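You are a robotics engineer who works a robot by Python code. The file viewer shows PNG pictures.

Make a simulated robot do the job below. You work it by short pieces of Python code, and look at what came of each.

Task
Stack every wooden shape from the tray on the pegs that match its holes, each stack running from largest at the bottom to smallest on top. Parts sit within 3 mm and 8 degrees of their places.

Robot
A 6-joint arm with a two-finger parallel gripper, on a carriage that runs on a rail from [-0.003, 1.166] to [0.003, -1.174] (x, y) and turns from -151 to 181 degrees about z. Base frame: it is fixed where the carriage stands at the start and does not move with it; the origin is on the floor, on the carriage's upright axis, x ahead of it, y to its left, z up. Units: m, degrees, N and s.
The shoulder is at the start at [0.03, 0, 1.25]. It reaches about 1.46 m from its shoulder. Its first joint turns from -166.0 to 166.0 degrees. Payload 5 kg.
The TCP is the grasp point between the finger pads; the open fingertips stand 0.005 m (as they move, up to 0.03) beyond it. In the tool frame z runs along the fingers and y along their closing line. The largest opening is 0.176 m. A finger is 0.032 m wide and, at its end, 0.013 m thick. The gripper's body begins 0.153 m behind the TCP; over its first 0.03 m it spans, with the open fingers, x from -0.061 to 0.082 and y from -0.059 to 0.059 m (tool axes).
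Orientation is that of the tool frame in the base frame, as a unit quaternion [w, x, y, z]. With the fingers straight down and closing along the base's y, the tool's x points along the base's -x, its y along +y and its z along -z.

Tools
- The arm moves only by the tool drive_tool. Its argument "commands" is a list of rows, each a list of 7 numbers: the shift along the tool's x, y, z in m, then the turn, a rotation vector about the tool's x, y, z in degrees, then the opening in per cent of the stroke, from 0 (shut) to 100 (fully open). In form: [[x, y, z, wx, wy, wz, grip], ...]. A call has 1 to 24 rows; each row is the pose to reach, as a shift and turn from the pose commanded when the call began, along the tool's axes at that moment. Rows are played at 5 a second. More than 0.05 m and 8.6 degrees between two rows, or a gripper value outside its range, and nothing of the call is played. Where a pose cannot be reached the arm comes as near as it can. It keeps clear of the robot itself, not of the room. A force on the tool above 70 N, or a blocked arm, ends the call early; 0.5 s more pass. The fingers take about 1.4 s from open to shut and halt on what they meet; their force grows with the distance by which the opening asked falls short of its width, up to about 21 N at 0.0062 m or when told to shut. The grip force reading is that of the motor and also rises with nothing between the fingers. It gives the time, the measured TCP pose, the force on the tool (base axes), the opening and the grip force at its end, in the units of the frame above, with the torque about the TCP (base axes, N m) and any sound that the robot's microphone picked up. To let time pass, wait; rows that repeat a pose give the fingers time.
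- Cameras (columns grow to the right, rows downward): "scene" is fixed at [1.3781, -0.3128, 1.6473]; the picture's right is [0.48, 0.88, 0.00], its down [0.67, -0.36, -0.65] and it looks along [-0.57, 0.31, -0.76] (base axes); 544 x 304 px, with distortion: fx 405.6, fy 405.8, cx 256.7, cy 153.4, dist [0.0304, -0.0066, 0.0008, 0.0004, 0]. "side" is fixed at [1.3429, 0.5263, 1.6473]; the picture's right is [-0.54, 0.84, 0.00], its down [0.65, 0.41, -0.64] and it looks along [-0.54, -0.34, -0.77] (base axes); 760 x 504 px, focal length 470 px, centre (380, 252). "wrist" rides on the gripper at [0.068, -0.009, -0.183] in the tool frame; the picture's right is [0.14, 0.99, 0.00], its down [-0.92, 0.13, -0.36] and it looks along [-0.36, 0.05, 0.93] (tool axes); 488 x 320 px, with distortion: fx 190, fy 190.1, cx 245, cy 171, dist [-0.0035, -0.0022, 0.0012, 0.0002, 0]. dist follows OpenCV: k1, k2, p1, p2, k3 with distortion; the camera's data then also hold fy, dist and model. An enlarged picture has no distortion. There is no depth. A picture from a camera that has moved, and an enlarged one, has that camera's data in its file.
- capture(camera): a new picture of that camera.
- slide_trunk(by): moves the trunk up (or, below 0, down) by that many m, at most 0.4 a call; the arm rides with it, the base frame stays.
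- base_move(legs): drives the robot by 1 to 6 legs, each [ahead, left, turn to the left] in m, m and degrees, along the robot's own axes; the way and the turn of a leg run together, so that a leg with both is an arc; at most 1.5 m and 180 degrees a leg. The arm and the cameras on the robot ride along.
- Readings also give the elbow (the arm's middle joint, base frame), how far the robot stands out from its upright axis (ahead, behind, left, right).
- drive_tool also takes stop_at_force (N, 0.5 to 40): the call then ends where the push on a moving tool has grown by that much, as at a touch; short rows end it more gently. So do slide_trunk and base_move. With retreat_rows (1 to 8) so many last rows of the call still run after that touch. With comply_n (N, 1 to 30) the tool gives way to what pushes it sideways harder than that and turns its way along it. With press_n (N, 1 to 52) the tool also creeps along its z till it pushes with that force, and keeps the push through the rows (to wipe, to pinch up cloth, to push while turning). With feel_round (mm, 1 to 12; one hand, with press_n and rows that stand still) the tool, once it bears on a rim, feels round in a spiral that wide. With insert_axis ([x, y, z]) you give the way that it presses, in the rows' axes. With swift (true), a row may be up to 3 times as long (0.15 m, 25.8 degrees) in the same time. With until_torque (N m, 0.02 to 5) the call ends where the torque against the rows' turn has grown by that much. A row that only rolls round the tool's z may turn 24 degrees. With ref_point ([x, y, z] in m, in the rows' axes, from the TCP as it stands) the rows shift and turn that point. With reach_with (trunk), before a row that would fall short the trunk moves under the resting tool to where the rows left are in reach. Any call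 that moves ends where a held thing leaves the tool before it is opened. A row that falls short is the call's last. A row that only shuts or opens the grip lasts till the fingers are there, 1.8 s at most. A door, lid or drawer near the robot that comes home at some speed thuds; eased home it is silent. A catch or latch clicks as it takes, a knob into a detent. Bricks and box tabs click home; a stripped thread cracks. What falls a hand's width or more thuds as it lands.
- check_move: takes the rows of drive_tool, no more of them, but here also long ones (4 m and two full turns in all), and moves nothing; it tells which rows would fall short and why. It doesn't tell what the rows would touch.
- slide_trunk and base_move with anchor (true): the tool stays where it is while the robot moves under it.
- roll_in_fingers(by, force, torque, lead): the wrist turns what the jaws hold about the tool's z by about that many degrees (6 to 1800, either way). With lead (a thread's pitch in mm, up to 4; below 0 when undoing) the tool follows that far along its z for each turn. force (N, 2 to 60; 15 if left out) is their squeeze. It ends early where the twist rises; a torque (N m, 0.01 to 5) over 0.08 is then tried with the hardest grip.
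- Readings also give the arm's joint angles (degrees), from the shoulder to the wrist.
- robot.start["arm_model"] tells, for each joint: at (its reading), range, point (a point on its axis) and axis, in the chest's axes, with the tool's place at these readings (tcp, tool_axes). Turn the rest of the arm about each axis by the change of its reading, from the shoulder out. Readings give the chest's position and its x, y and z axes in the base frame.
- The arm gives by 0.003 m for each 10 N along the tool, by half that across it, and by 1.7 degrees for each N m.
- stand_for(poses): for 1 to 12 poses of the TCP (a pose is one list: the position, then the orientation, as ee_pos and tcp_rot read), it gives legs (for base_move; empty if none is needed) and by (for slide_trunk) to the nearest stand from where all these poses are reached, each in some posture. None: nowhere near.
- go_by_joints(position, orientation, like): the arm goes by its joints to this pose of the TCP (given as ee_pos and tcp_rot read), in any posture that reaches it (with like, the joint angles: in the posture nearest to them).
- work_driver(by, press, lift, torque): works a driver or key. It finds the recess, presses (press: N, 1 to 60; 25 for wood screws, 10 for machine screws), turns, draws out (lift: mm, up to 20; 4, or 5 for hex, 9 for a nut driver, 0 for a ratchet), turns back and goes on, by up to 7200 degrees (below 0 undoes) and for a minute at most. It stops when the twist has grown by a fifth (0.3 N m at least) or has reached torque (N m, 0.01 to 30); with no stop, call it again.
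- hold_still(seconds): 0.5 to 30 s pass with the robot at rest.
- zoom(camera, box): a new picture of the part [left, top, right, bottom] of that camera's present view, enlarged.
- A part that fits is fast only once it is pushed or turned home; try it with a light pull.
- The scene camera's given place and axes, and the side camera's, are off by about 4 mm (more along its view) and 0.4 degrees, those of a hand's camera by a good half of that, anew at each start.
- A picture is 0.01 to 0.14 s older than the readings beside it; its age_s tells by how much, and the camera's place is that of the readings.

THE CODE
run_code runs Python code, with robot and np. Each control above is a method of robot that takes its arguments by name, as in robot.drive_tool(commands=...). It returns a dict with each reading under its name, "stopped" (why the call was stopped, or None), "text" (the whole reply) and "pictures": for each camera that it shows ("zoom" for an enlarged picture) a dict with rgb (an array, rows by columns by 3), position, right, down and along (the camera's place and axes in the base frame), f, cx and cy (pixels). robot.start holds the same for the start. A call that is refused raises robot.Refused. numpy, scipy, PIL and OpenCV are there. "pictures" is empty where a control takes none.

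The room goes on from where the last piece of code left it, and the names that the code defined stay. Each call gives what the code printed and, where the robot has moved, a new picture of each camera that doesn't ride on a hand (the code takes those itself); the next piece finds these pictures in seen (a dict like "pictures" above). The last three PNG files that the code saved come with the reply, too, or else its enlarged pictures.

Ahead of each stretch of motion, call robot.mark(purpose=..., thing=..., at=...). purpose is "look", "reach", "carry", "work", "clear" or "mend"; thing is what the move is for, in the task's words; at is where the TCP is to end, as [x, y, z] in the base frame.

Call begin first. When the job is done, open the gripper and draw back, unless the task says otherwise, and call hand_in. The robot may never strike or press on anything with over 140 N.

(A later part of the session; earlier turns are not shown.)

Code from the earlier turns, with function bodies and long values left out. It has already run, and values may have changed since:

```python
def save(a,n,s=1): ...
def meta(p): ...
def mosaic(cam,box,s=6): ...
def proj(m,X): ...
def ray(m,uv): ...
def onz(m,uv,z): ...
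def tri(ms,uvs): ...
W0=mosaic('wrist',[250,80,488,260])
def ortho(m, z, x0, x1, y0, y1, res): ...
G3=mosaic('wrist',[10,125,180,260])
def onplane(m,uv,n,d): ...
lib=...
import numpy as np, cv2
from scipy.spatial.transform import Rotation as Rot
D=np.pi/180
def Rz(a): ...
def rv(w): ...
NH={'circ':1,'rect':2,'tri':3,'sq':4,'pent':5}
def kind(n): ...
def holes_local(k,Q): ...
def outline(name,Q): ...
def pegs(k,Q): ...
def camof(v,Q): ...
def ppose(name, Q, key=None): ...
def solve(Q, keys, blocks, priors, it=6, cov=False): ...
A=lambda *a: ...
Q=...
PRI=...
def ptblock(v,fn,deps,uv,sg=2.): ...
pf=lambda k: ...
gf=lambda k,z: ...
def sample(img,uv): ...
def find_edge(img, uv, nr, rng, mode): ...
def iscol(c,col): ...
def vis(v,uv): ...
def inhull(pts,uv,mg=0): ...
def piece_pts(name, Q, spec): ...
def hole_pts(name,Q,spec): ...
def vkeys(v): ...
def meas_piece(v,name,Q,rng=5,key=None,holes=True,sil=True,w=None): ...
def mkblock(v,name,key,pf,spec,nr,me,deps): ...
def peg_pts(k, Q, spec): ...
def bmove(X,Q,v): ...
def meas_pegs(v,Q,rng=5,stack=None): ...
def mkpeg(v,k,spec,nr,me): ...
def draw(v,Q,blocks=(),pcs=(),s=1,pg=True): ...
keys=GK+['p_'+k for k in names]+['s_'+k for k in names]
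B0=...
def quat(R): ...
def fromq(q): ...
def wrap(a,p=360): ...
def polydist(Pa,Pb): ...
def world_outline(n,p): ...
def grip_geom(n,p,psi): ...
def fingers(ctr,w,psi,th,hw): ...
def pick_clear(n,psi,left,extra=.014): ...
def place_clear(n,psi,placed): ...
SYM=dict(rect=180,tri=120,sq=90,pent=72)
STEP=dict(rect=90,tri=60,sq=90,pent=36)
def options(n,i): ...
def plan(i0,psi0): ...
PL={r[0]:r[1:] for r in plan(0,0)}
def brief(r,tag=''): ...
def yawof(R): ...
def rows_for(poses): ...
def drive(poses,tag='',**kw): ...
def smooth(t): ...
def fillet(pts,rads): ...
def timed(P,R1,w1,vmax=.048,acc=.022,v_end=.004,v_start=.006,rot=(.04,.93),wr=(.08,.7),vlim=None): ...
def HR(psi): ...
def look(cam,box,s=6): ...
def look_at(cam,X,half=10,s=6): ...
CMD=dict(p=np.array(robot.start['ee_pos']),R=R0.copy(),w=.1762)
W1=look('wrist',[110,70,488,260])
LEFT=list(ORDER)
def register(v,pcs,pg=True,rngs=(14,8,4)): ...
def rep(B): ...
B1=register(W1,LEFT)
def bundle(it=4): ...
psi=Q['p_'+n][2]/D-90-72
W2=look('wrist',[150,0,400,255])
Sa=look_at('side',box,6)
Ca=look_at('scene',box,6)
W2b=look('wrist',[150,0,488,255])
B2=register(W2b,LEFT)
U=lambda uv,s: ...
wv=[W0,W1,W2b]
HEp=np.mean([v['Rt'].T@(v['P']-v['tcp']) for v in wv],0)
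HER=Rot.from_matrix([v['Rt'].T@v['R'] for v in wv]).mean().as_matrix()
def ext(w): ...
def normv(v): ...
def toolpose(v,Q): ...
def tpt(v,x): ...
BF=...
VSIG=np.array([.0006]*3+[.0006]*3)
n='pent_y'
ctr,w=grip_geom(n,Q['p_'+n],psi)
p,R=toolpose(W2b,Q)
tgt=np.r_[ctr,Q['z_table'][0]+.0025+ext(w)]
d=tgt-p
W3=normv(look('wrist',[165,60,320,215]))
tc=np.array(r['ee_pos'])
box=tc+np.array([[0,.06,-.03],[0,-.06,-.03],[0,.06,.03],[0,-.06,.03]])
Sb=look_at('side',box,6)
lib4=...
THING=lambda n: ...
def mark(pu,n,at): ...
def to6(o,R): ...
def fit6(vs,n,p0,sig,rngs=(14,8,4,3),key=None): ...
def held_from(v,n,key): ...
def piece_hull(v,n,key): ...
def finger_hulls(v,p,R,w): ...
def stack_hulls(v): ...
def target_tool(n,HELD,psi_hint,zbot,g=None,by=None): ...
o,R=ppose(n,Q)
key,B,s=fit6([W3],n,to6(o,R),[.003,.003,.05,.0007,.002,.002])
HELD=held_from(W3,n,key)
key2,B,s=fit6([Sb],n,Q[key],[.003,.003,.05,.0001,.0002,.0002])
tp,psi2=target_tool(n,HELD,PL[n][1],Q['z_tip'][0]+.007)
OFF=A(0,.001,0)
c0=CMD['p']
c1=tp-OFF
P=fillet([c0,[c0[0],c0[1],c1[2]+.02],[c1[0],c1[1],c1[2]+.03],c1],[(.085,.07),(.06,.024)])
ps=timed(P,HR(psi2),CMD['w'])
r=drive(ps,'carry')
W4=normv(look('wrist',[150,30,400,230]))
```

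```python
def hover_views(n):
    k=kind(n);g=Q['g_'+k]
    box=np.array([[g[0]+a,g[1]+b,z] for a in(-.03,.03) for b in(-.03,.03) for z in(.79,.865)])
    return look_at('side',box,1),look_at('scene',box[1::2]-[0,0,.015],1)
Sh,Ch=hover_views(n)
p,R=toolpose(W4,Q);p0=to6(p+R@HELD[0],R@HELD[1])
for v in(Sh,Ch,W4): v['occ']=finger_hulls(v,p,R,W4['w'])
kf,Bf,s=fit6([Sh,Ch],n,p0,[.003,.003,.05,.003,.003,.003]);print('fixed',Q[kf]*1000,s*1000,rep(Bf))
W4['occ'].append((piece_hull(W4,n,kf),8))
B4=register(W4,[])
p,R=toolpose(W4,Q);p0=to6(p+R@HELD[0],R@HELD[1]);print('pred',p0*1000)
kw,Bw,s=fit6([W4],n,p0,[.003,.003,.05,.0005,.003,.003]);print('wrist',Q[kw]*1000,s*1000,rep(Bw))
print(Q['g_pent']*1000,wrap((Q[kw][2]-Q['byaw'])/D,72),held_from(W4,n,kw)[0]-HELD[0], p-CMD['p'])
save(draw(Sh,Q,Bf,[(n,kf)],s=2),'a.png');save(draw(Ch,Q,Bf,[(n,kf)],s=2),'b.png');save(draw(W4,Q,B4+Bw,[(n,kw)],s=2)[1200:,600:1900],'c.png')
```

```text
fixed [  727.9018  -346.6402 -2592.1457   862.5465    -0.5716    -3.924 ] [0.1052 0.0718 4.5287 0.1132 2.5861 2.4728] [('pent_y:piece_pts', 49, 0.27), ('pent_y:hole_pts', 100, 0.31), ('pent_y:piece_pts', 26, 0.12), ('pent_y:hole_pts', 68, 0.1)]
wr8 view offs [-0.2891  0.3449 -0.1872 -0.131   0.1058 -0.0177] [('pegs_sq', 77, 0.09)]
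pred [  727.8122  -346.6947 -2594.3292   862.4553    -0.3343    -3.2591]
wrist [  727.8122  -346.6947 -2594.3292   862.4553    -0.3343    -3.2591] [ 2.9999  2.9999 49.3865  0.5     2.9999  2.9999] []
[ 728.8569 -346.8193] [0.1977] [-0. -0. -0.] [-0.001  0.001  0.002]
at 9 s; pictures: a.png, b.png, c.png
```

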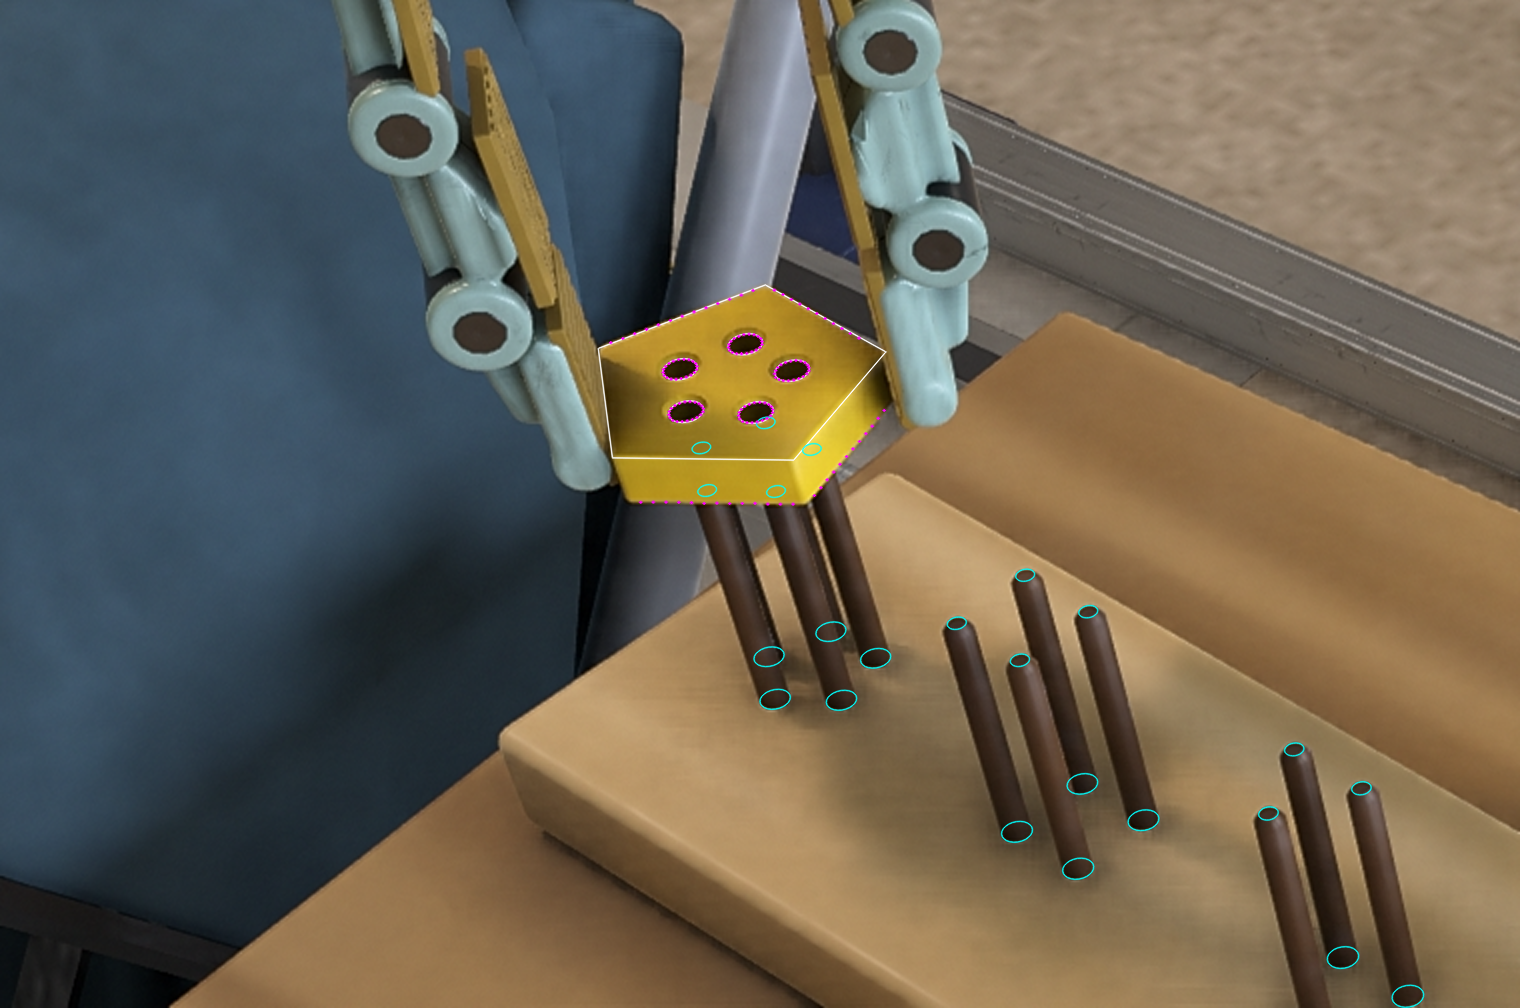

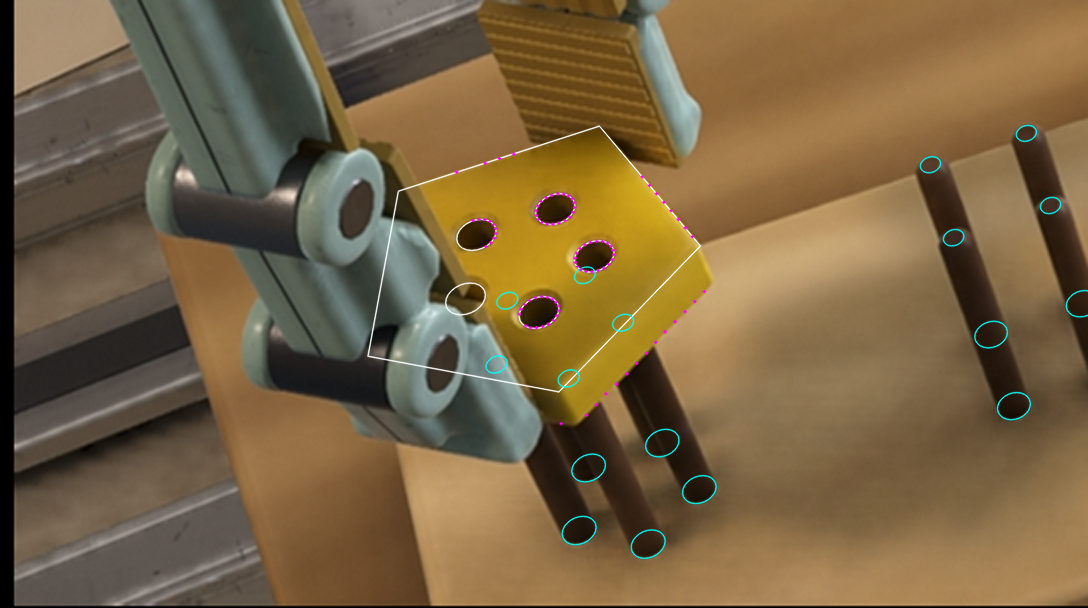

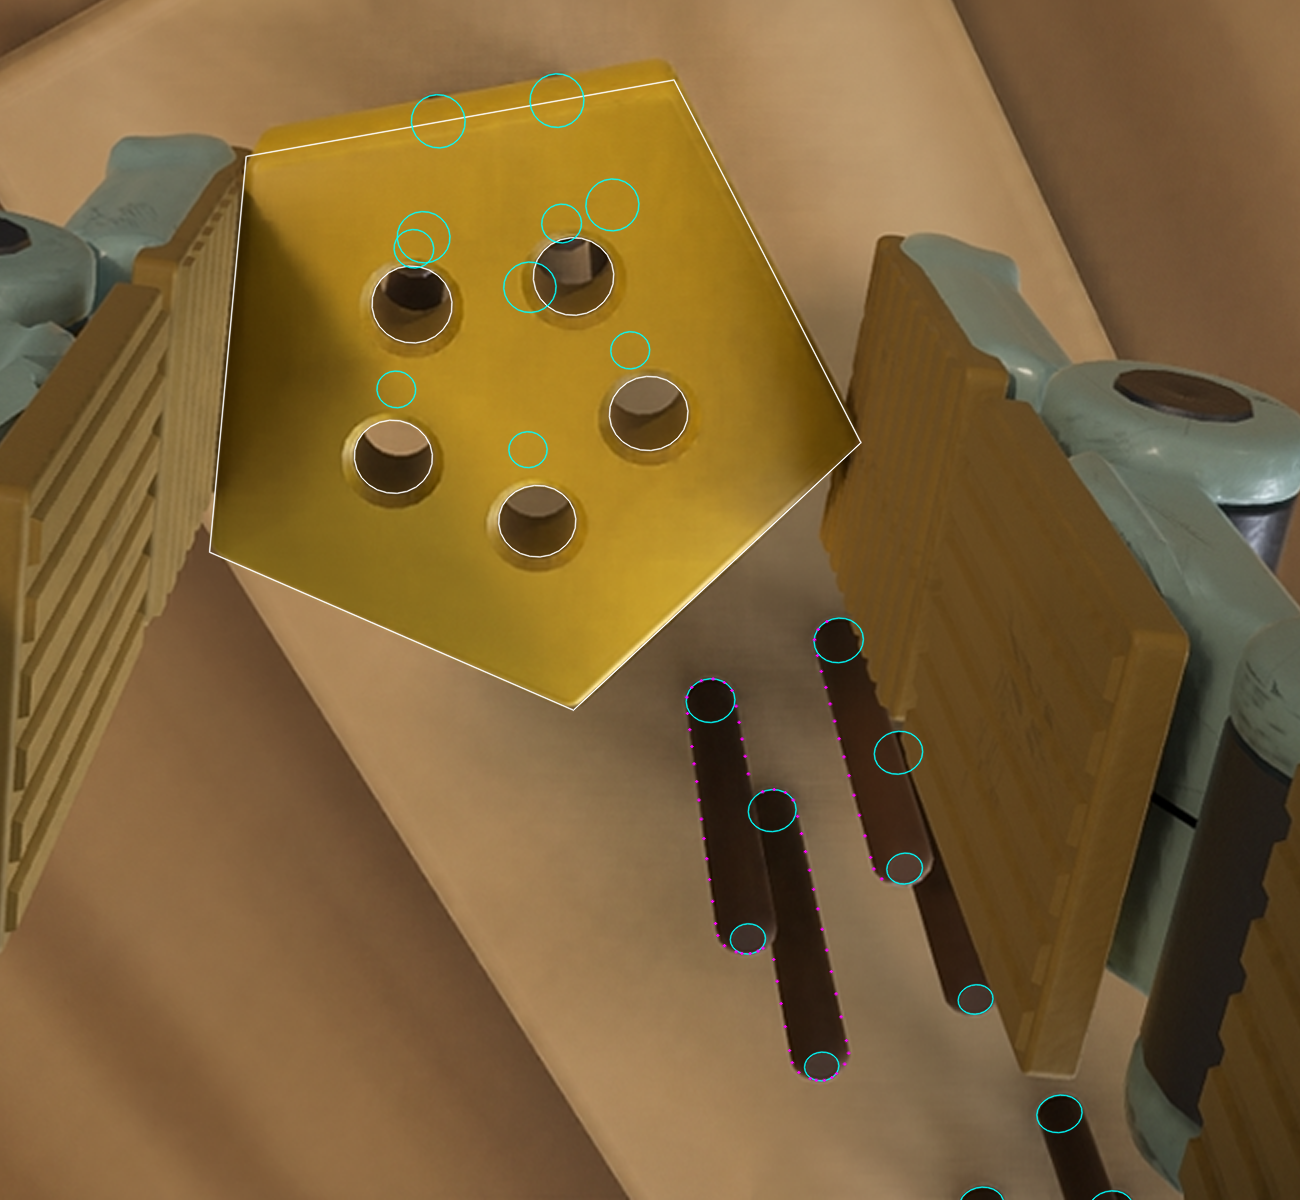

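```python
lib5=r'''
def bottom(n,key):
    o,R=ppose(n,Q,key);return o+R@[0,0,-Q['T'][0]]
def measure_hover(n,wrist=False,show=True,zc=None):
    r=CMD['last'];p=np.array(r['ee_pos']);R=fromq(r['tcp_rot']);k=kind(n)
    o=p+R@HELD[0]
    vs=[look_at('side',o-[0,0,.02],1),look_at('scene',o-[0,0,.01],1)]
    for v in vs: v['occ']=finger_hulls(v,p,R,r['gripper_width'])
    p0=to6(o,R@HELD[1])
    kf,Bf,s=fit6(vs,n,p0,[.002,.002,.01,.002,.005,.005],rngs=(6,6,4,3))
    b=bottom(n,kf);e=np.r_[b[:2]-Q['g_'+k],b[2]-Q['z_tip'][0]];ey=0 if k=='circ' else wrap((Q[kf][2]-Q['byaw'][0])/D,SYM[k])
    tool=ppose(n,Q,kf)[0]-R@HELD[0]
    print(' hover err mm',(e*1000).round(2),'yaw',round(ey,2),'tilt',(Q[kf][4:]/D).round(2),'sig',(s[[0,1,3]]*1000).round(2),'tool-cmd',((tool-CMD['p'])*1000).round(2),'tool-read',((tool-p)*1000).round(1),[x[1:] for x in rep(Bf)])
    if show:
        a,b_=draw(vs[0],Q,Bf,[(n,kf)]),draw(vs[1],Q,Bf,[(n,kf)],s=504/304)
        save(np.hstack([a,cv2.resize(b_,(b_.shape[1],a.shape[0]))]),'hover.png',.8)
    return e,ey,kf,tool
'''
exec(lib5)
b=bottom(n,kf);d=np.r_[Q['g_pent']-b[:2],Q['z_tip'][0]+.0012-b[2]];print(d)
c0=CMD['p'].copy();R1=Rz(-.25*D)@CMD['R']
r=drive([(c0+d*[.8,.8,.55],R1,CMD['w']),(c0+d,R1,CMD['w'])],'lower',stop_at_force=6)
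e,ey,kf,tool=measure_hover(n)
```

```text
[ 0.0009 -0.0002 -0.0079]
lower t 10.0 pos [0.7257, -0.3464, 0.8721] -cmd mm [-0.6  0.7  1.2] deg [ 0.05 -0.1  -0.17] F [-0.7, 0.4, 0.3] M [0.0, 0.01, -0.02] w 0.0603 ff 19.5 chest 1.2501 
    ["joints allow a turn about the tool's z of: [260.0, -80.0]"]
 hover err mm [ 0.15 -0.69  0.76] yaw -0.21 tilt [-0.15 -0.35] sig [0.11 0.08 0.12] tool-cmd [-0.83  0.49  1.66] tool-read [-0.2 -0.3  0.5] [(49, 0.27), (100, 0.34), (23, 0.14), (64, 0.1)]
at 10 s; pictures: scene, side, hover.png
```

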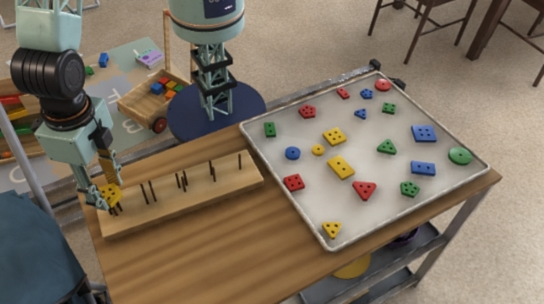

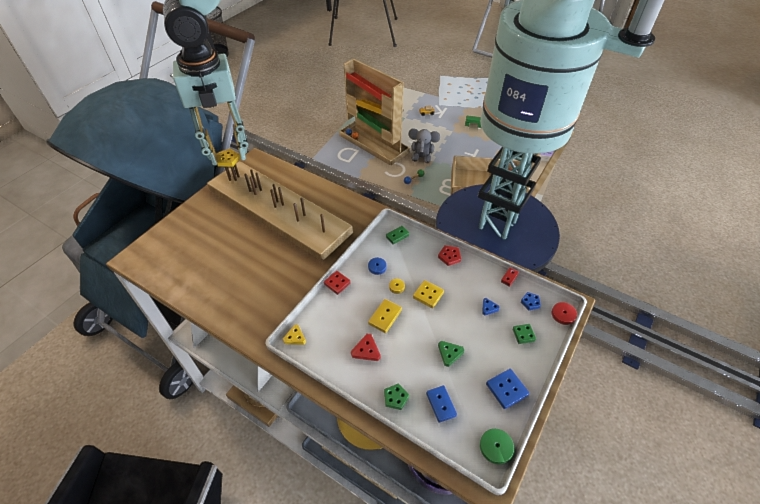

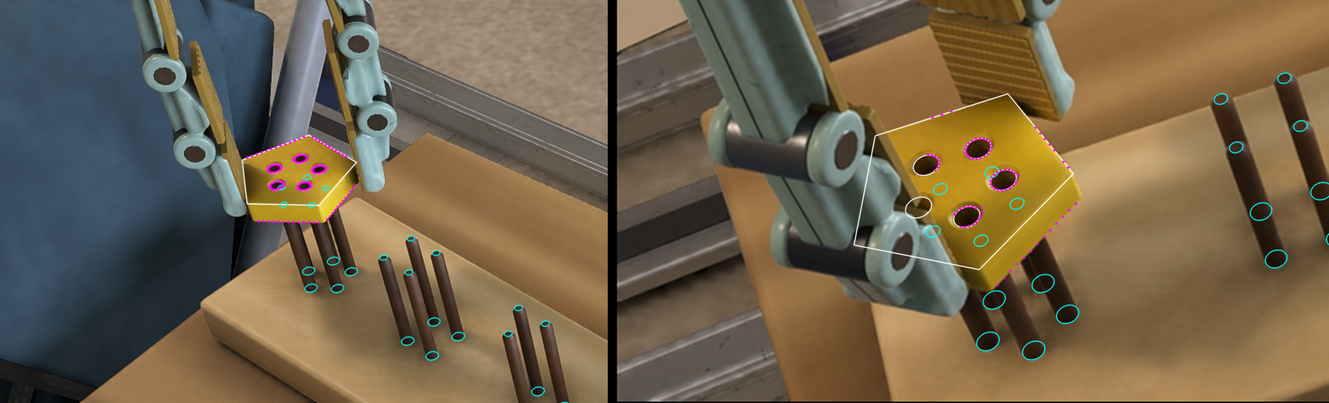

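```python
c0=CMD['p'].copy();dz=-(e[2]+Q['z_tip'][0]-Q['z_board'][0]+.0005);dxy=-e[:2]*.85
ps=[(c0+np.r_[dxy,z],CMD['R'],CMD['w']) for z in [-.002,-.005]+list(np.linspace(-.005,dz,13)[1:])]
r=drive(ps,'insert',stop_at_force=9)
e,ey,kf,tool=measure_hover(n)
```

```text
insert t 13.1 pos [0.7255, -0.3451, 0.8096] -cmd mm [-0.7  1.5  0.9] deg [ 0.15 -0.06 -0.17] F [-0.8, -0.9, 4.8] M [0.02, 0.02, -0.01] w 0.0603 ff 20.1 chest 1.2502 
    ["joints allow a turn about the tool's z of: [260.0, -80.0]"]
 hover err mm [ -0.05  -0.31 -61.21] yaw -0.22 tilt [-0.02 -0.24] sig [0.13 0.1  0.15] tool-cmd [-0.86  0.22  1.95] tool-read [-0.2 -1.2  1. ] [(40, 0.11), (50, 0.63), (23, 0.41), (25, 0.81)]
at 13 s; pictures: scene, side, hover.png
```

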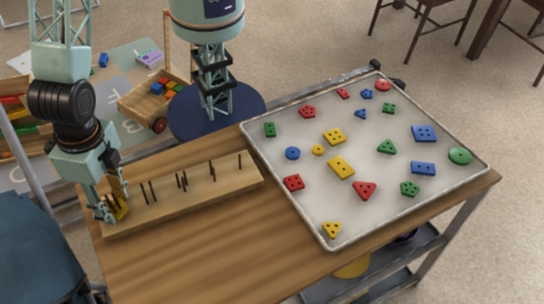

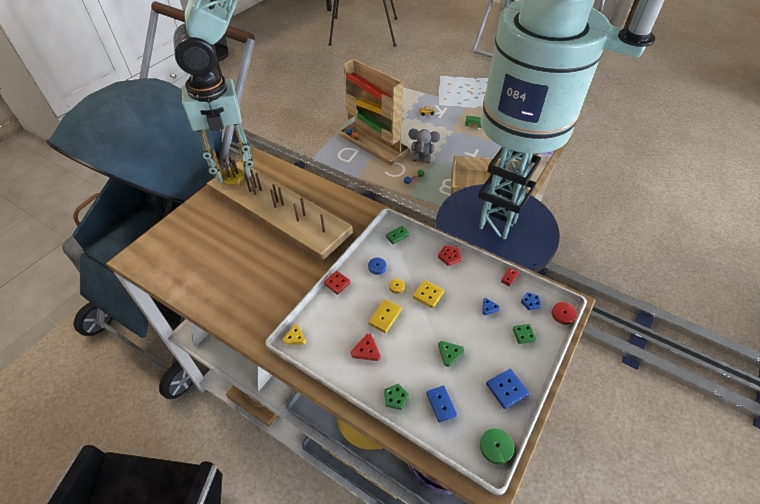

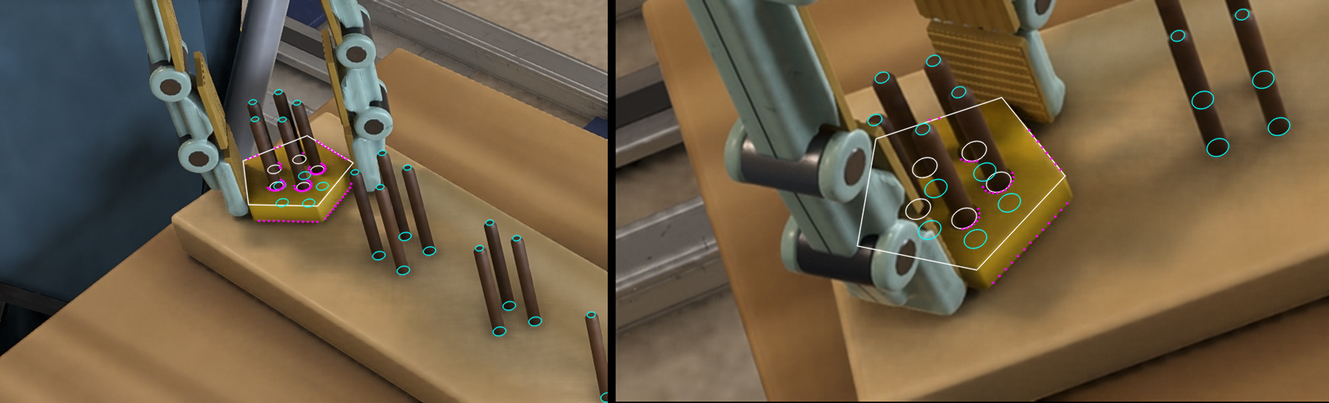

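```python
lib6=r'''
def release(n):
    w=CMD['last']['gripper_width']+.010;c0=CMD['p'].copy();top=np.r_[c0[:2],.880]
    mark('clear',n,top)
    ps=[(c0,CMD['R'],w)];w0=CMD['w'];CMD['w']=w
    ps+=timed(fillet([c0,top],[]),CMD['R'],w,v_end=.012);CMD['w']=w0
    drive(ps,'clear');LEFT.remove(n);PLACED.append(n)
def grasp_pose(n):
    a=PL[n][0];p=Q['p_'+n];k=kind(n)
    if k!='circ': a=a+wrap(p[2]/D-90-a,STEP[k])
    ctr,w=grip_geom(n,p,a);ctr=ctr+SHIFT.get(n,0)*np.array([np.cos(a*D),np.sin(a*D)])
    return np.r_[ctr,Q['z_tray'][0]+.003+ext(w)],a,w
def reach(n,pre=False,extra=.016):
    tgt,a,w=grasp_pose(n);mark('reach',n,tgt);c0=CMD['p'].copy();c1=tgt-OFFT
    def mk(end):
        dh=c1[:2]-c0[:2];L=np.linalg.norm(dh)
        P=fillet([c0,np.r_[c0[:2]+dh/L*.012,.897],np.r_[c1[:2],.885],end],[(.03,.05),(.13,.062)])
        return timed(P,HR(a),w+extra,v_start=.01,rot=(.02,.95))
    ps=mk(c1)
    if pre or len(ps)>23:
        ps=mk(c1+[0,0,.022]);print('rows',len(ps),'with stop');drive(ps,'pre');return False
    ps.append((ps[-1][0],ps[-1][1],w-.010));print('rows',len(ps));drive(ps,'reach+grip');return True
def pre_look(n,box=[165,60,320,215]):
    v=normv(look('wrist',box));v['occ']=finger_hulls(v,v['tcp'],v['Rt'],v['w'])
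    key='view_'+v['id']
    for rng in(14,8,4):
        B=sum([meas_piece(v,k,Q,rng) for k in LEFT],[]);solve(Q,[key],B,{key:(0,VSIG*[2,2,1,1,1,1])},it=6)
    p,R=toolpose(v,Q);print(' tool-cmd',((p-CMD['p'])*1000).round(1),'view',(Q[key]*1000).round(1),rep(B))
    save(draw(v,Q,B,[(k,None) for k in LEFT]),'pre.png',.8);return v,p
def down_grip(n,p,gain=.7):
    tgt,a,w=grasp_pose(n);c0=CMD['p'].copy();d=tgt-(gain*p+(1-gain)*(c0+OFFT))
    ps=[(c0+d*np.array([s,s,b]),CMD['R'],CMD['w']) for s,b in[(.6,.3),(1,.78),(1,1)]]
    ps.append((ps[-1][0],CMD['R'],w-.010));drive(ps,'grip')
def measure_held(n):
    global HELD
    v=normv(look('wrist',[203,118,284,212]) if max(Q['s_'+n])<.029 else look('wrist',[190,118,300,212]));v['occ']=finger_hulls(v,v['tcp'],v['Rt'],v['w'])
    key,B,s=fit6([v],n,to6(*ppose(n,Q)),[.003,.003,.05,.0007,.002,.002],rngs=(16,12,8,4,3));HELD=held_from(v,n,key)
    tgt,a,w=grasp_pose(n)
    print(' held',(HELD[0]*1000).round(1),'sig',(s[[0,1,3]]*1000).round(2),'dyaw',round((Q[key][2]-Q['p_'+n][2])/D,2),'w',round(w,4),'tcp-tgt',((v['tcp']-tgt)*1000).round(1),[x[1:] for x in rep(B)])
    save(draw(v,Q,B,[(n,key)]),'held.png',.8)
    r=CMD['last']
    return abs(r['gripper_width']-w)<.003 and r['finger_force']>12 and len(B)==2 and max(x[2] for x in rep(B))<1 and .0135<HELD[0][2]<.024
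def carry(n,h=.005):
    tp,a=target_tool(n,HELD,PL[n][1],Q['z_tip'][0]+h);mark('carry',n,target_tool(n,HELD,a,seat(n))[0])
    c0=CMD['p'].copy();c1=tp-OFFB
    P=fillet([c0,np.r_[c0[:2],c1[2]+.018],np.r_[c1[:2],c1[2]+.03],c1],[(.085,.08),(.06,.024)])
    ps=timed(P,HR(a),CMD['w'],v_end=.003);print('rows',len(ps))
    if len(ps)>24: ps=timed(P,HR(a),CMD['w'],vmax=.0498,acc=.035,v_end=.004,v_start=.01)
    drive(ps,'carry')
def seat(n): return Q['z_board'][0]+TH*sum(kind(o)==kind(n) for o in PLACED)
def insert(n,e,ey,gain=.85):
    c0=CMD['p'].copy();dz=-(e[2]+Q['z_tip'][0]-seat(n)+.0003);dxy=-e[:2]*gain;R1=Rz(-ey*.6*D)@CMD['R']
    z1=-(e[2]+.003);zs=list(np.linspace(0,z1,int(np.ceil(-z1/.003))+1)[1:])+list(np.linspace(z1,dz,int(np.ceil((z1-dz)/.0049))+1)[1:])
    r=drive([(c0+np.r_[dxy*(.75 if i==0 else 1),z],R1,CMD['w']) for i,z in enumerate(zs)],'insert',stop_at_force=9)
    zb=(np.array(r['ee_pos'])+fromq(r['tcp_rot'])@HELD[0])[2]-Q['T'][0];print(' above seat mm',round((zb-seat(n))*1000,1))
    return not r['stopped'] and abs(zb-seat(n))<.0025
def check_board(show=True):
    g=np.array([np.r_[Q['g_'+k],z] for k in('circ','pent') for z in(.78,.84)])
    vs=[look_at('side',g,10),look_at('scene',g,12)];Q['bshift']=np.zeros(3)
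    st={k:sum(kind(o)==k for o in PLACED) for k in NH}
    for v in vs: v['bkey']='bshift';v['stack']=st
    for rng in(5,3):
        B=sum([meas_pegs(v,Q,rng) for v in vs],[]);solve(Q,['bshift'],B,{'bshift':(0,[.003,.003,.02])},it=5)
    print(' board shift',(Q['bshift']*1000).round(2))
    if show: save(vs[0]['rgb'],'board.png')
    return vs
'''
exec(lib6)
PLACED=[];SHIFT={};TH=.0137;OFFT=A(0,.001,0);OFFB=A(-.0005,.0005,.001)
release('pent_y')
n='sq_b'
if not reach(n,pre=True):
    v,p=pre_look(n)
check_board()
```

```text
clear t 15.4 pos [0.7257, -0.3448, 0.879] -cmd mm [-0.5  1.8 -1. ] deg [ 0.05 -0.1  -0.17] F [-0.3, 0.1, -0.2] M [-0.01, 0.01, -0.03] w 0.0707 ff 0.1 chest 1.2501 
    ["joints allow a turn about the tool's z of: [260.0, -80.0]"]
rows 22 with stop
pre t 20.0 pos [0.8856, 0.5279, 0.8084] -cmd mm [-0.4 -1.3 -1. ] deg [-0.12  0.2  -0.05] F [0.8, 0.2, 0.3] M [0.01, -0.02, -0.03] w 0.0763 ff 0.1 chest 1.2501 
    ["joints allow a turn about the tool's z of: [210.0, -130.0]"]
 tool-cmd [-1.2  0.2 -1.3] view [-0.5  1.  -0.6  0.   0.  -0. ] [('sq_b:piece_pts', 38, 0.22), ('sq_b:hole_pts', 55, 1.45)]
 board shift [ 0.05 -0.01  0.38]
at 20 s; pictures: scene, side, pre.png, board.png
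```

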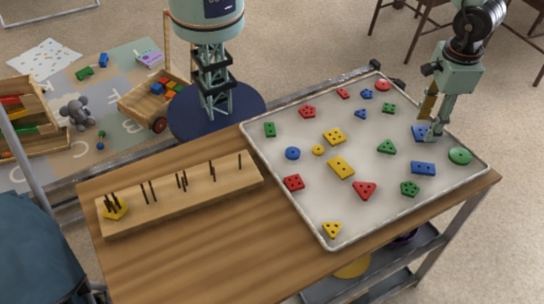

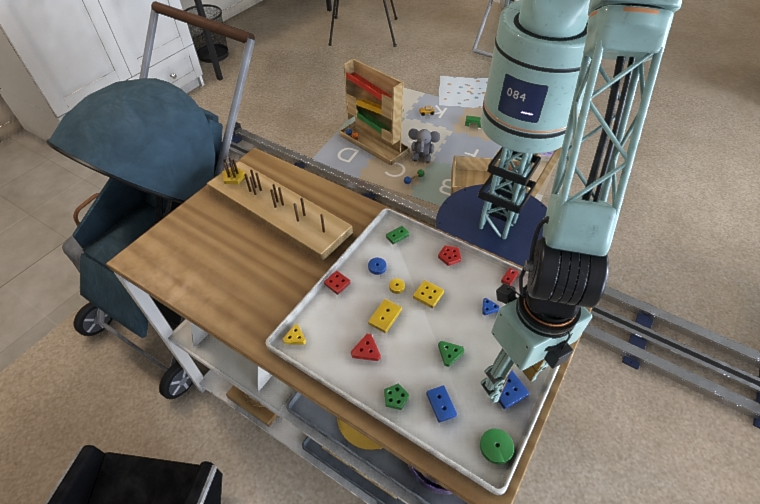

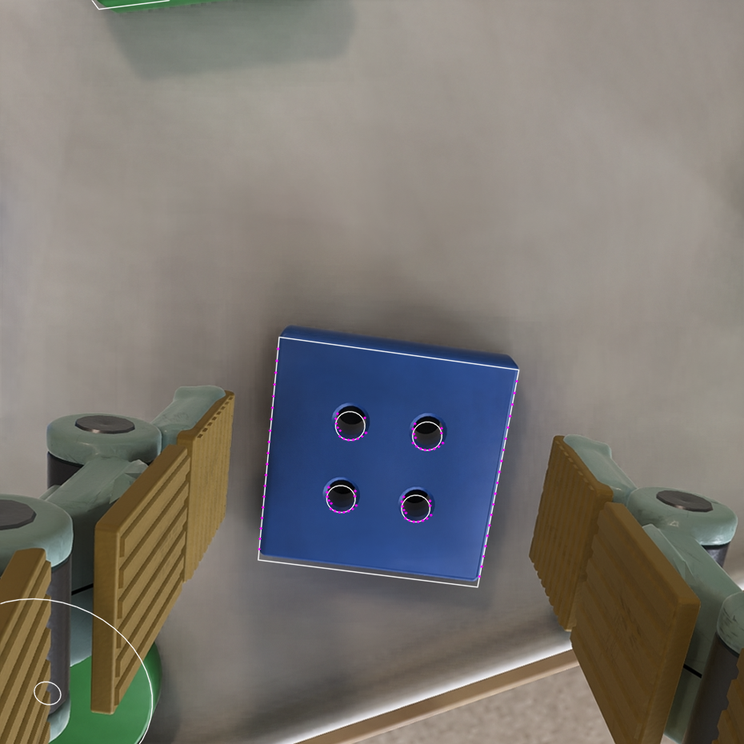

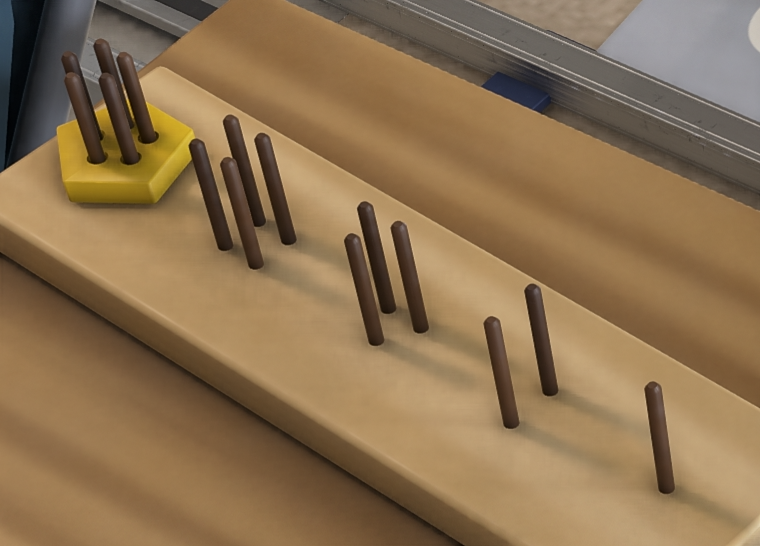

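```python
lib=lib.replace("it=6,cov=False):","it=6,cov=False,c=1.):").replace("/(1+r**2)","/(1+(r/c)**2)");exec(lib)
lib4=lib4.replace("it=8,cov=True)","it=8,cov=True,c=1 if rng<5 else rng/1.5)");exec(lib4)
lib6=lib6.replace("[2,2,1,1,1,1])},it=6)","[2,2,1,1,1,1])},it=6,c=1 if rng<5 else rng/1.5)");exec(lib6)
v,p=pre_look(n,[90,0,400,215])
B5=sum([meas_piece(v,k,Q,4) for k in LEFT],[]);W5=v
BALL=B0+B1+B2+BF+B4+B5
old={k:Q[k].copy() for k in Q}
sg=bundle(10)
for k in('W0','wr1',W2b['id'],W4['id'],W5['id']): print(k,Q['view_'+k]*1000)
print(rep(B5),(Q['p_sq_b']-old['p_sq_b'])*1000,toolpose(v,Q)[0]-CMD['p'])
```

```text
tool-cmd [-0.6  1.2 -0.5] view [ 0.1  2.   0.2 -0.   1.1  0.6] [('sq_b:piece_pts', 76, 0.5), ('sq_b:hole_pts', 67, 0.35), ('tri_g:piece_pts', 49, 0.36), ('tri_g:hole_pts', 59, 0.62), ('rect_b:piece_pts', 64, 0.44), ('rect_b:hole_pts', 38, 0.45), ('sq_g:piece_pts', 36, 0.32), ('sq_g:hole_pts', 71, 0.55), ('tri_b:piece_pts', 16, 0.28), ('tri_b:hole_pts', 24, 0.62)]
cam_wrist [-1.7524  0.7488 -1.2875 -0.3528  0.16    1.2595] +- [0.14 0.23 0.55 0.33 0.4  0.65]
cam_side [-2.5652  1.3022  1.6414  2.3487 -0.892   0.8229] +- [0.75 0.74 0.94 0.52 0.57 0.55]
z_table [749.1479] +- [0.68]
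z_tray [755.2569] +- [0.68]
z_board [779.2909] +- [0.65]
z_tip [840.1479] +- [0.67]
T [13.357] +- [0.42]
peg [3.4092 2.0186 2.3023] +- [0.02 0.16 0.24]
hole [3.7564 1.1985] +- [0.01 0.21]
byaw [-84.4538] +- [2.]
g_pent [ 729.0882 -346.8613] +- [0.34 0.35]
g_circ [757.0729 -16.04  ] +- [0.3  0.31]
W0 [ 0.3627 -0.4956 -0.3875  0.1624 -0.1752 -0.0987]
wr1 [ 0.2802  0.4384 -0.6216 -0.3854 -0.0928  0.2397]
wr5 [-0.5723 -0.6693  0.7876  0.1206  0.8587 -0.8159]
wr8 [-0.1071  0.1816  0.0096  0.0132  0.0064  0.0071]
wr18 [-0.0027  0.4555  0.3391  0.0292  0.6438  0.2833]
[('sq_b:piece_pts', 76, 0.2), ('sq_b:hole_pts', 73, 0.21), ('tri_g:piece_pts', 49, 0.22), ('tri_g:hole_pts', 59, 0.39), ('rect_b:piece_pts', 64, 0.21), ('rect_b:hole_pts', 39, 0.32), ('sq_g:piece_pts', 36, 0.11), ('sq_g:hole_pts', 72, 0.35), ('tri_b:piece_pts', 16, 0.04), ('tri_b:hole_pts', 24, 0.35)] [-0.099  -1.5261  0.6406] [-0.0007 -0.0003 -0.0003]
at 20 s; pictures: pre.png
```

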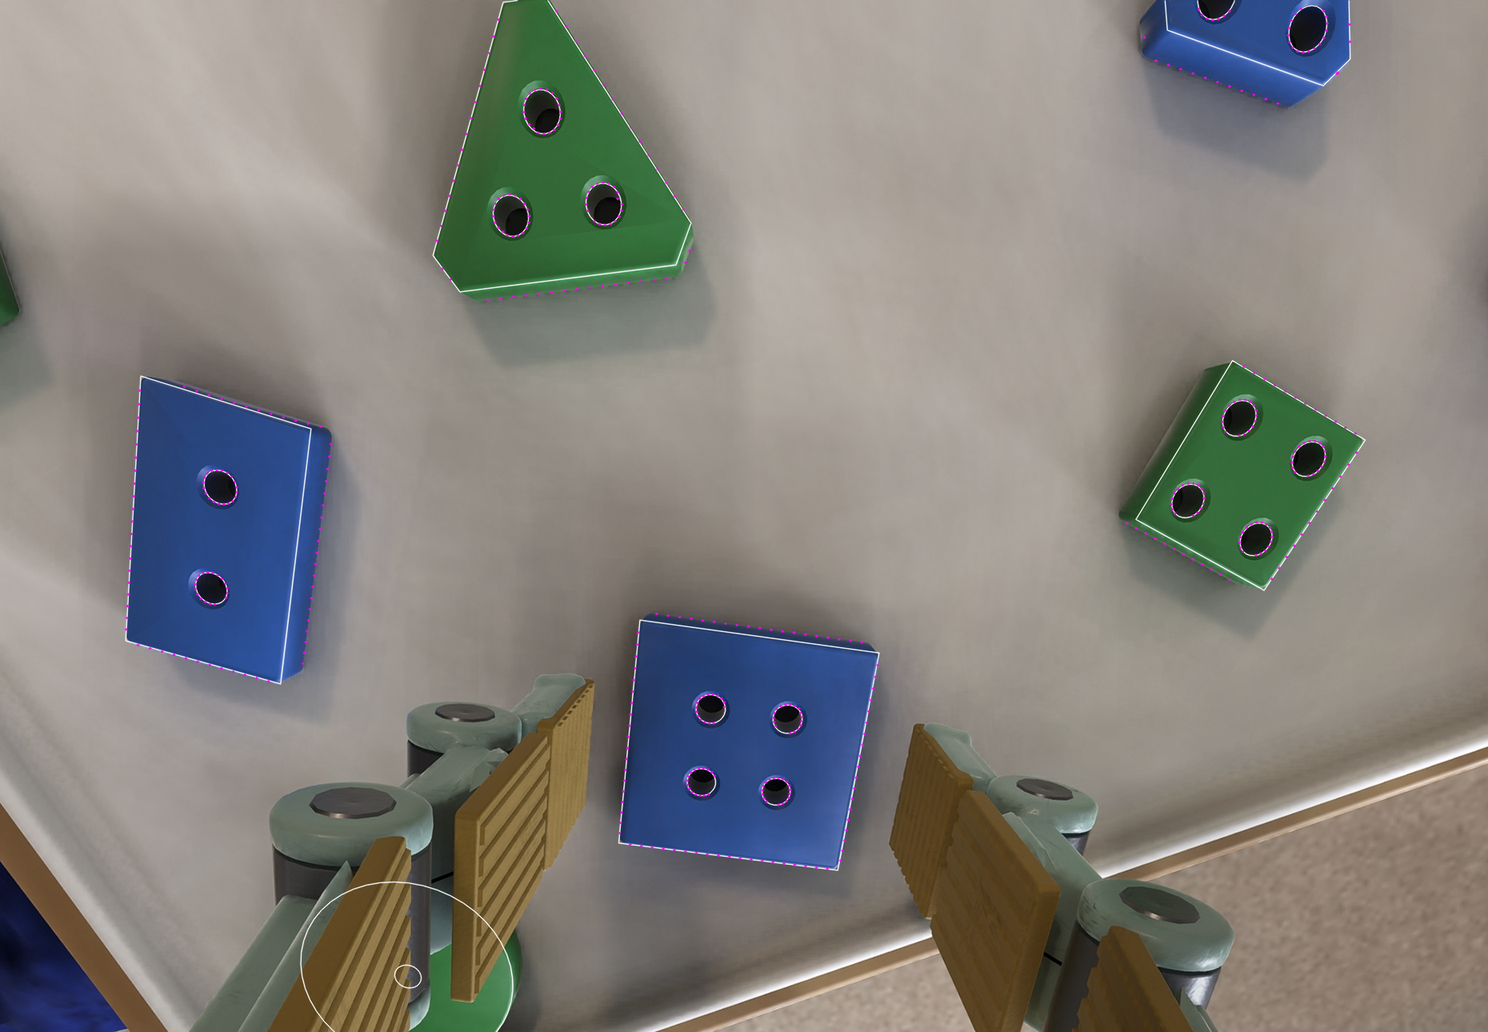

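```python
OFFT=A(-.0003,.0003,0)
down_grip(n,toolpose(v,Q)[0])
ok=measure_held(n);print(ok)
if ok:
    carry(n)
    e,ey,kf,tool=measure_hover(n)
```

```text
grip t 21.6 pos [0.8849, 0.5294, 0.7879] -cmd mm [-1.6  0.6 -0.1] deg [ 0.2   0.12 -0.05] F [-0.1, -0.1, -0.2] M [0.02, 0.01, -0.02] w 0.0601 ff 19.5 chest 1.2501 
    ["joints allow a turn about the tool's z of: [210.0, -130.0]"]
 held [-0.4 -0.2 19.4] sig [0.05 0.07 0.2 ] dyaw -0.07 w 0.0597 tcp-tgt [-1.   1.1  0.6] [(50, 0.08), (72, 0.27)]
True
rows 22
carry t 26.3 pos [0.7368, -0.2616, 0.8769] -cmd mm [ 0.1 -0.5  0. ] deg [-0.08  0.08 -0.09] F [-0.3, 0.0, -0.2] M [-0.04, -0.05, 0.03] w 0.0601 ff 20.1 chest 1.2501 
    ["joints allow a turn about the tool's z of: [290.0, -50.0]"]
 hover err mm [-0.84 -1.69  3.79] yaw 0.05 tilt [-0.15 -0.14] sig [0.12 0.07 0.11] tool-cmd [-1.31 -1.16 -0.21] tool-read [-1.4 -0.6 -0.2] [(34, 0.12), (71, 0.31), (45, 0.27)]
at 26 s; pictures: scene, side, held.png, hover.png
```

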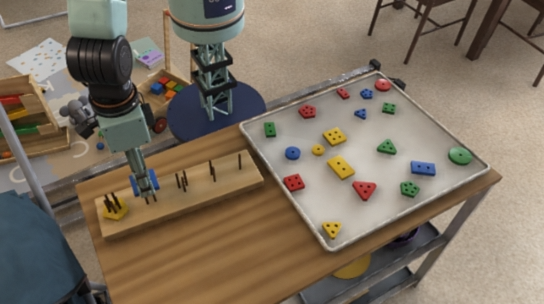

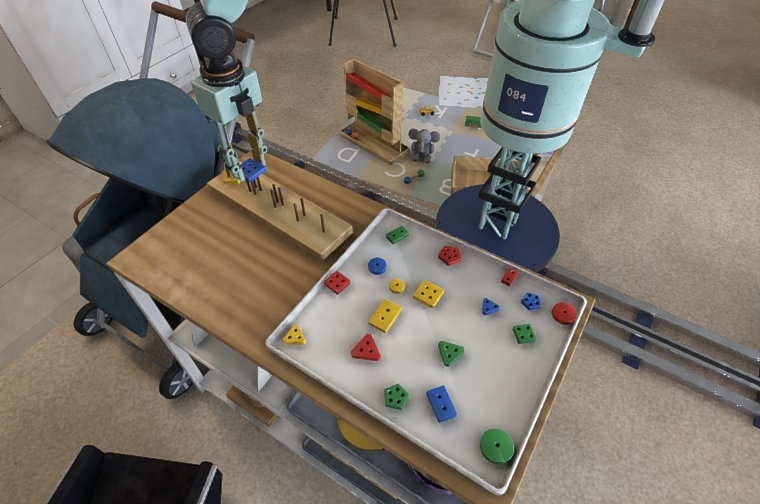

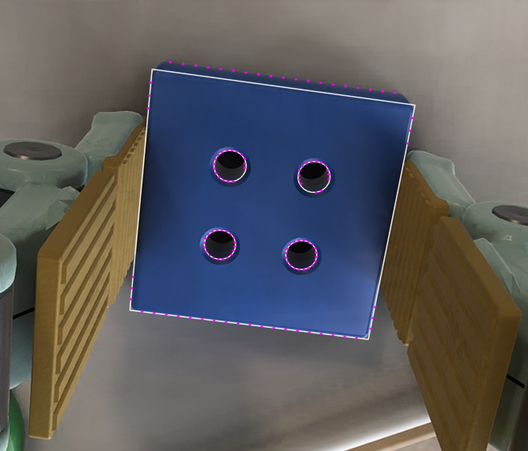

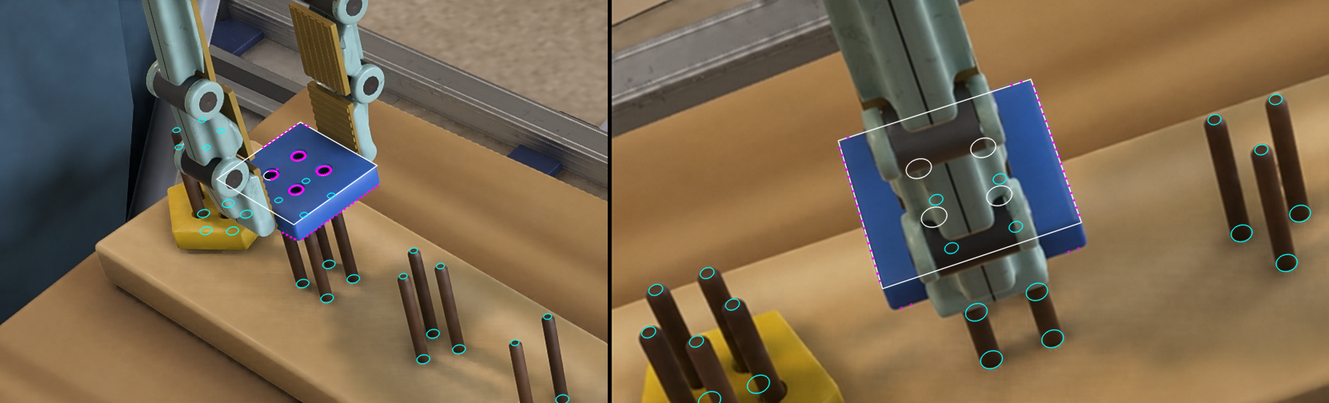

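```python
lib7=r'''
def measure_hover(n,show=True):
    r=CMD['last'];k=kind(n);st={kk:sum(kind(o)==kk for o in PLACED) for kk in NH}
    w=normv(look('wrist',[122,58,358,210]));w['stack']=st;vk='view_'+w['id'];p,R=w['tcp'],w['Rt'];o=p+R@HELD[0]
    vs=[look_at('side',o-[0,0,.02],1),look_at('scene',o-[0,0,.01],1)]
    for v in vs+[w]: v['occ']=finger_hulls(v,p,R,r['gripper_width'])
    p0=to6(o,R@HELD[1])
    kw,Bw,s=fit6([w],n,p0,[.002,.002,.02,.0003,.005,.005],rngs=(8,4,3));H2=held_from(w,n,kw);slip=(H2[0]-HELD[0])*1000
    kf,Bf,s=fit6(vs,n,p0,[.002,.002,.01,.001,.005,.005],rngs=(6,6,4,3));bf=bottom(n,kf)
    w['occ'].append((piece_hull(w,n,kw),8))
    for rng in(10,6,3):
        Bp=meas_pegs(w,Q,rng);solve(Q,[vk],Bp,{vk:(0,VSIG)},it=6,c=1 if rng<5 else rng/1.5)
    pp,RR=toolpose(w,Q);bw=pp+RR@(H2[0]+H2[1]@[0,0,-Q['T'][0]])
    Q[kf]=to6(pp+RR@H2[0],RR@H2[1]);w['occ'].pop();Bw=meas_piece(w,n,Q,3,kf)
    hz=([kf,vk],lambda Q:(held_from(w,n,kf)[0][2:]-HELD[0][2])/.0003)
    sg=solve(Q,[kf,vk],Bf+Bw+Bp+[hz],{vk:(0,VSIG),kf:(Q[kf].copy(),[.01,.01,1e-4 if k=='circ' else .05,.01,.005,.005])},it=8,cov=True,c=2)[kf]
    b=bottom(n,kf);G=np.r_[Q['g_'+k],Q['z_tip']];e=b-G;ey=0 if k=='circ' else wrap((Q[kf][2]-Q['byaw'][0])/D,SYM[k])
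    tool=toolpose(w,Q)[0];f=lambda x:(x*1000).round(2)
    print(' hover err mm',f(e),'(fixed',f(bf-G),'wrist',f(bw-G),') yaw',round(ey,2),'tilt',(Q[kf][4:]/D).round(2),'sig',f(sg[[0,1,3]]),'slip',slip.round(2),'tool-cmd',f(tool-CMD['p']),[x[1:] for x in rep(Bf+Bw+Bp)])
    if show:
        a,b_,c=draw(vs[0],Q,Bf,[(n,kf)])[:,130:630],draw(vs[1],Q,Bf,[(n,kf)],s=504/304)[:,200:700],draw(w,Q,Bw+Bp,[(n,kf)],s=.55)
        save(np.hstack([cv2.resize(x,(x.shape[1],504)) for x in(a,b_,c)]),'hover.png',.85)
    ok=np.linalg.norm((bf-bw)[:2])<.001 and np.linalg.norm(e[:2])<.004 and .001<e[2]<.009 and abs(ey)<2 and abs(Q[kf][4:]).max()<1.5*D and abs(slip).max()<1
    return e,ey,ok
'''
exec(lib7)
e,ey,ok=measure_hover(n);print(ok)
if ok: ok=insert(n,e,ey);print(ok)
save(look_at('side',np.r_[Q['g_'+kind(n)],.8],1)['rgb'],'seat.png')
```

```text
hover err mm [-0.75 -1.58  3.95] (fixed [-0.76 -1.63  3.87] wrist [-0.75 -1.56  4.37] ) yaw 0.01 tilt [-0.16 -0.12] sig [0.06 0.05 0.08] slip [-0.03  0.02  0.14] tool-cmd [-1.18 -1.07  0.17] [(35, 0.18), (69, 0.33), (45, 0.28), (50, 0.16), (78, 0.33), (48, 0.16), (70, 0.45)]
True
insert t 29.7 pos [0.7365, -0.2594, 0.8108] -cmd mm [-0.8  0.3 -1. ] deg [-0.08  0.08 -0.08] F [-0.5, -0.7, 1.8] M [-0.04, 0.02, 0.04] w 0.0601 ff 19.7 chest 1.2501 
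    ["joints allow a turn about the tool's z of: [290.0, -50.0]"]
 above seat mm -1.2
True
at 30 s; pictures: scene, side, hover.png, seat.png
```

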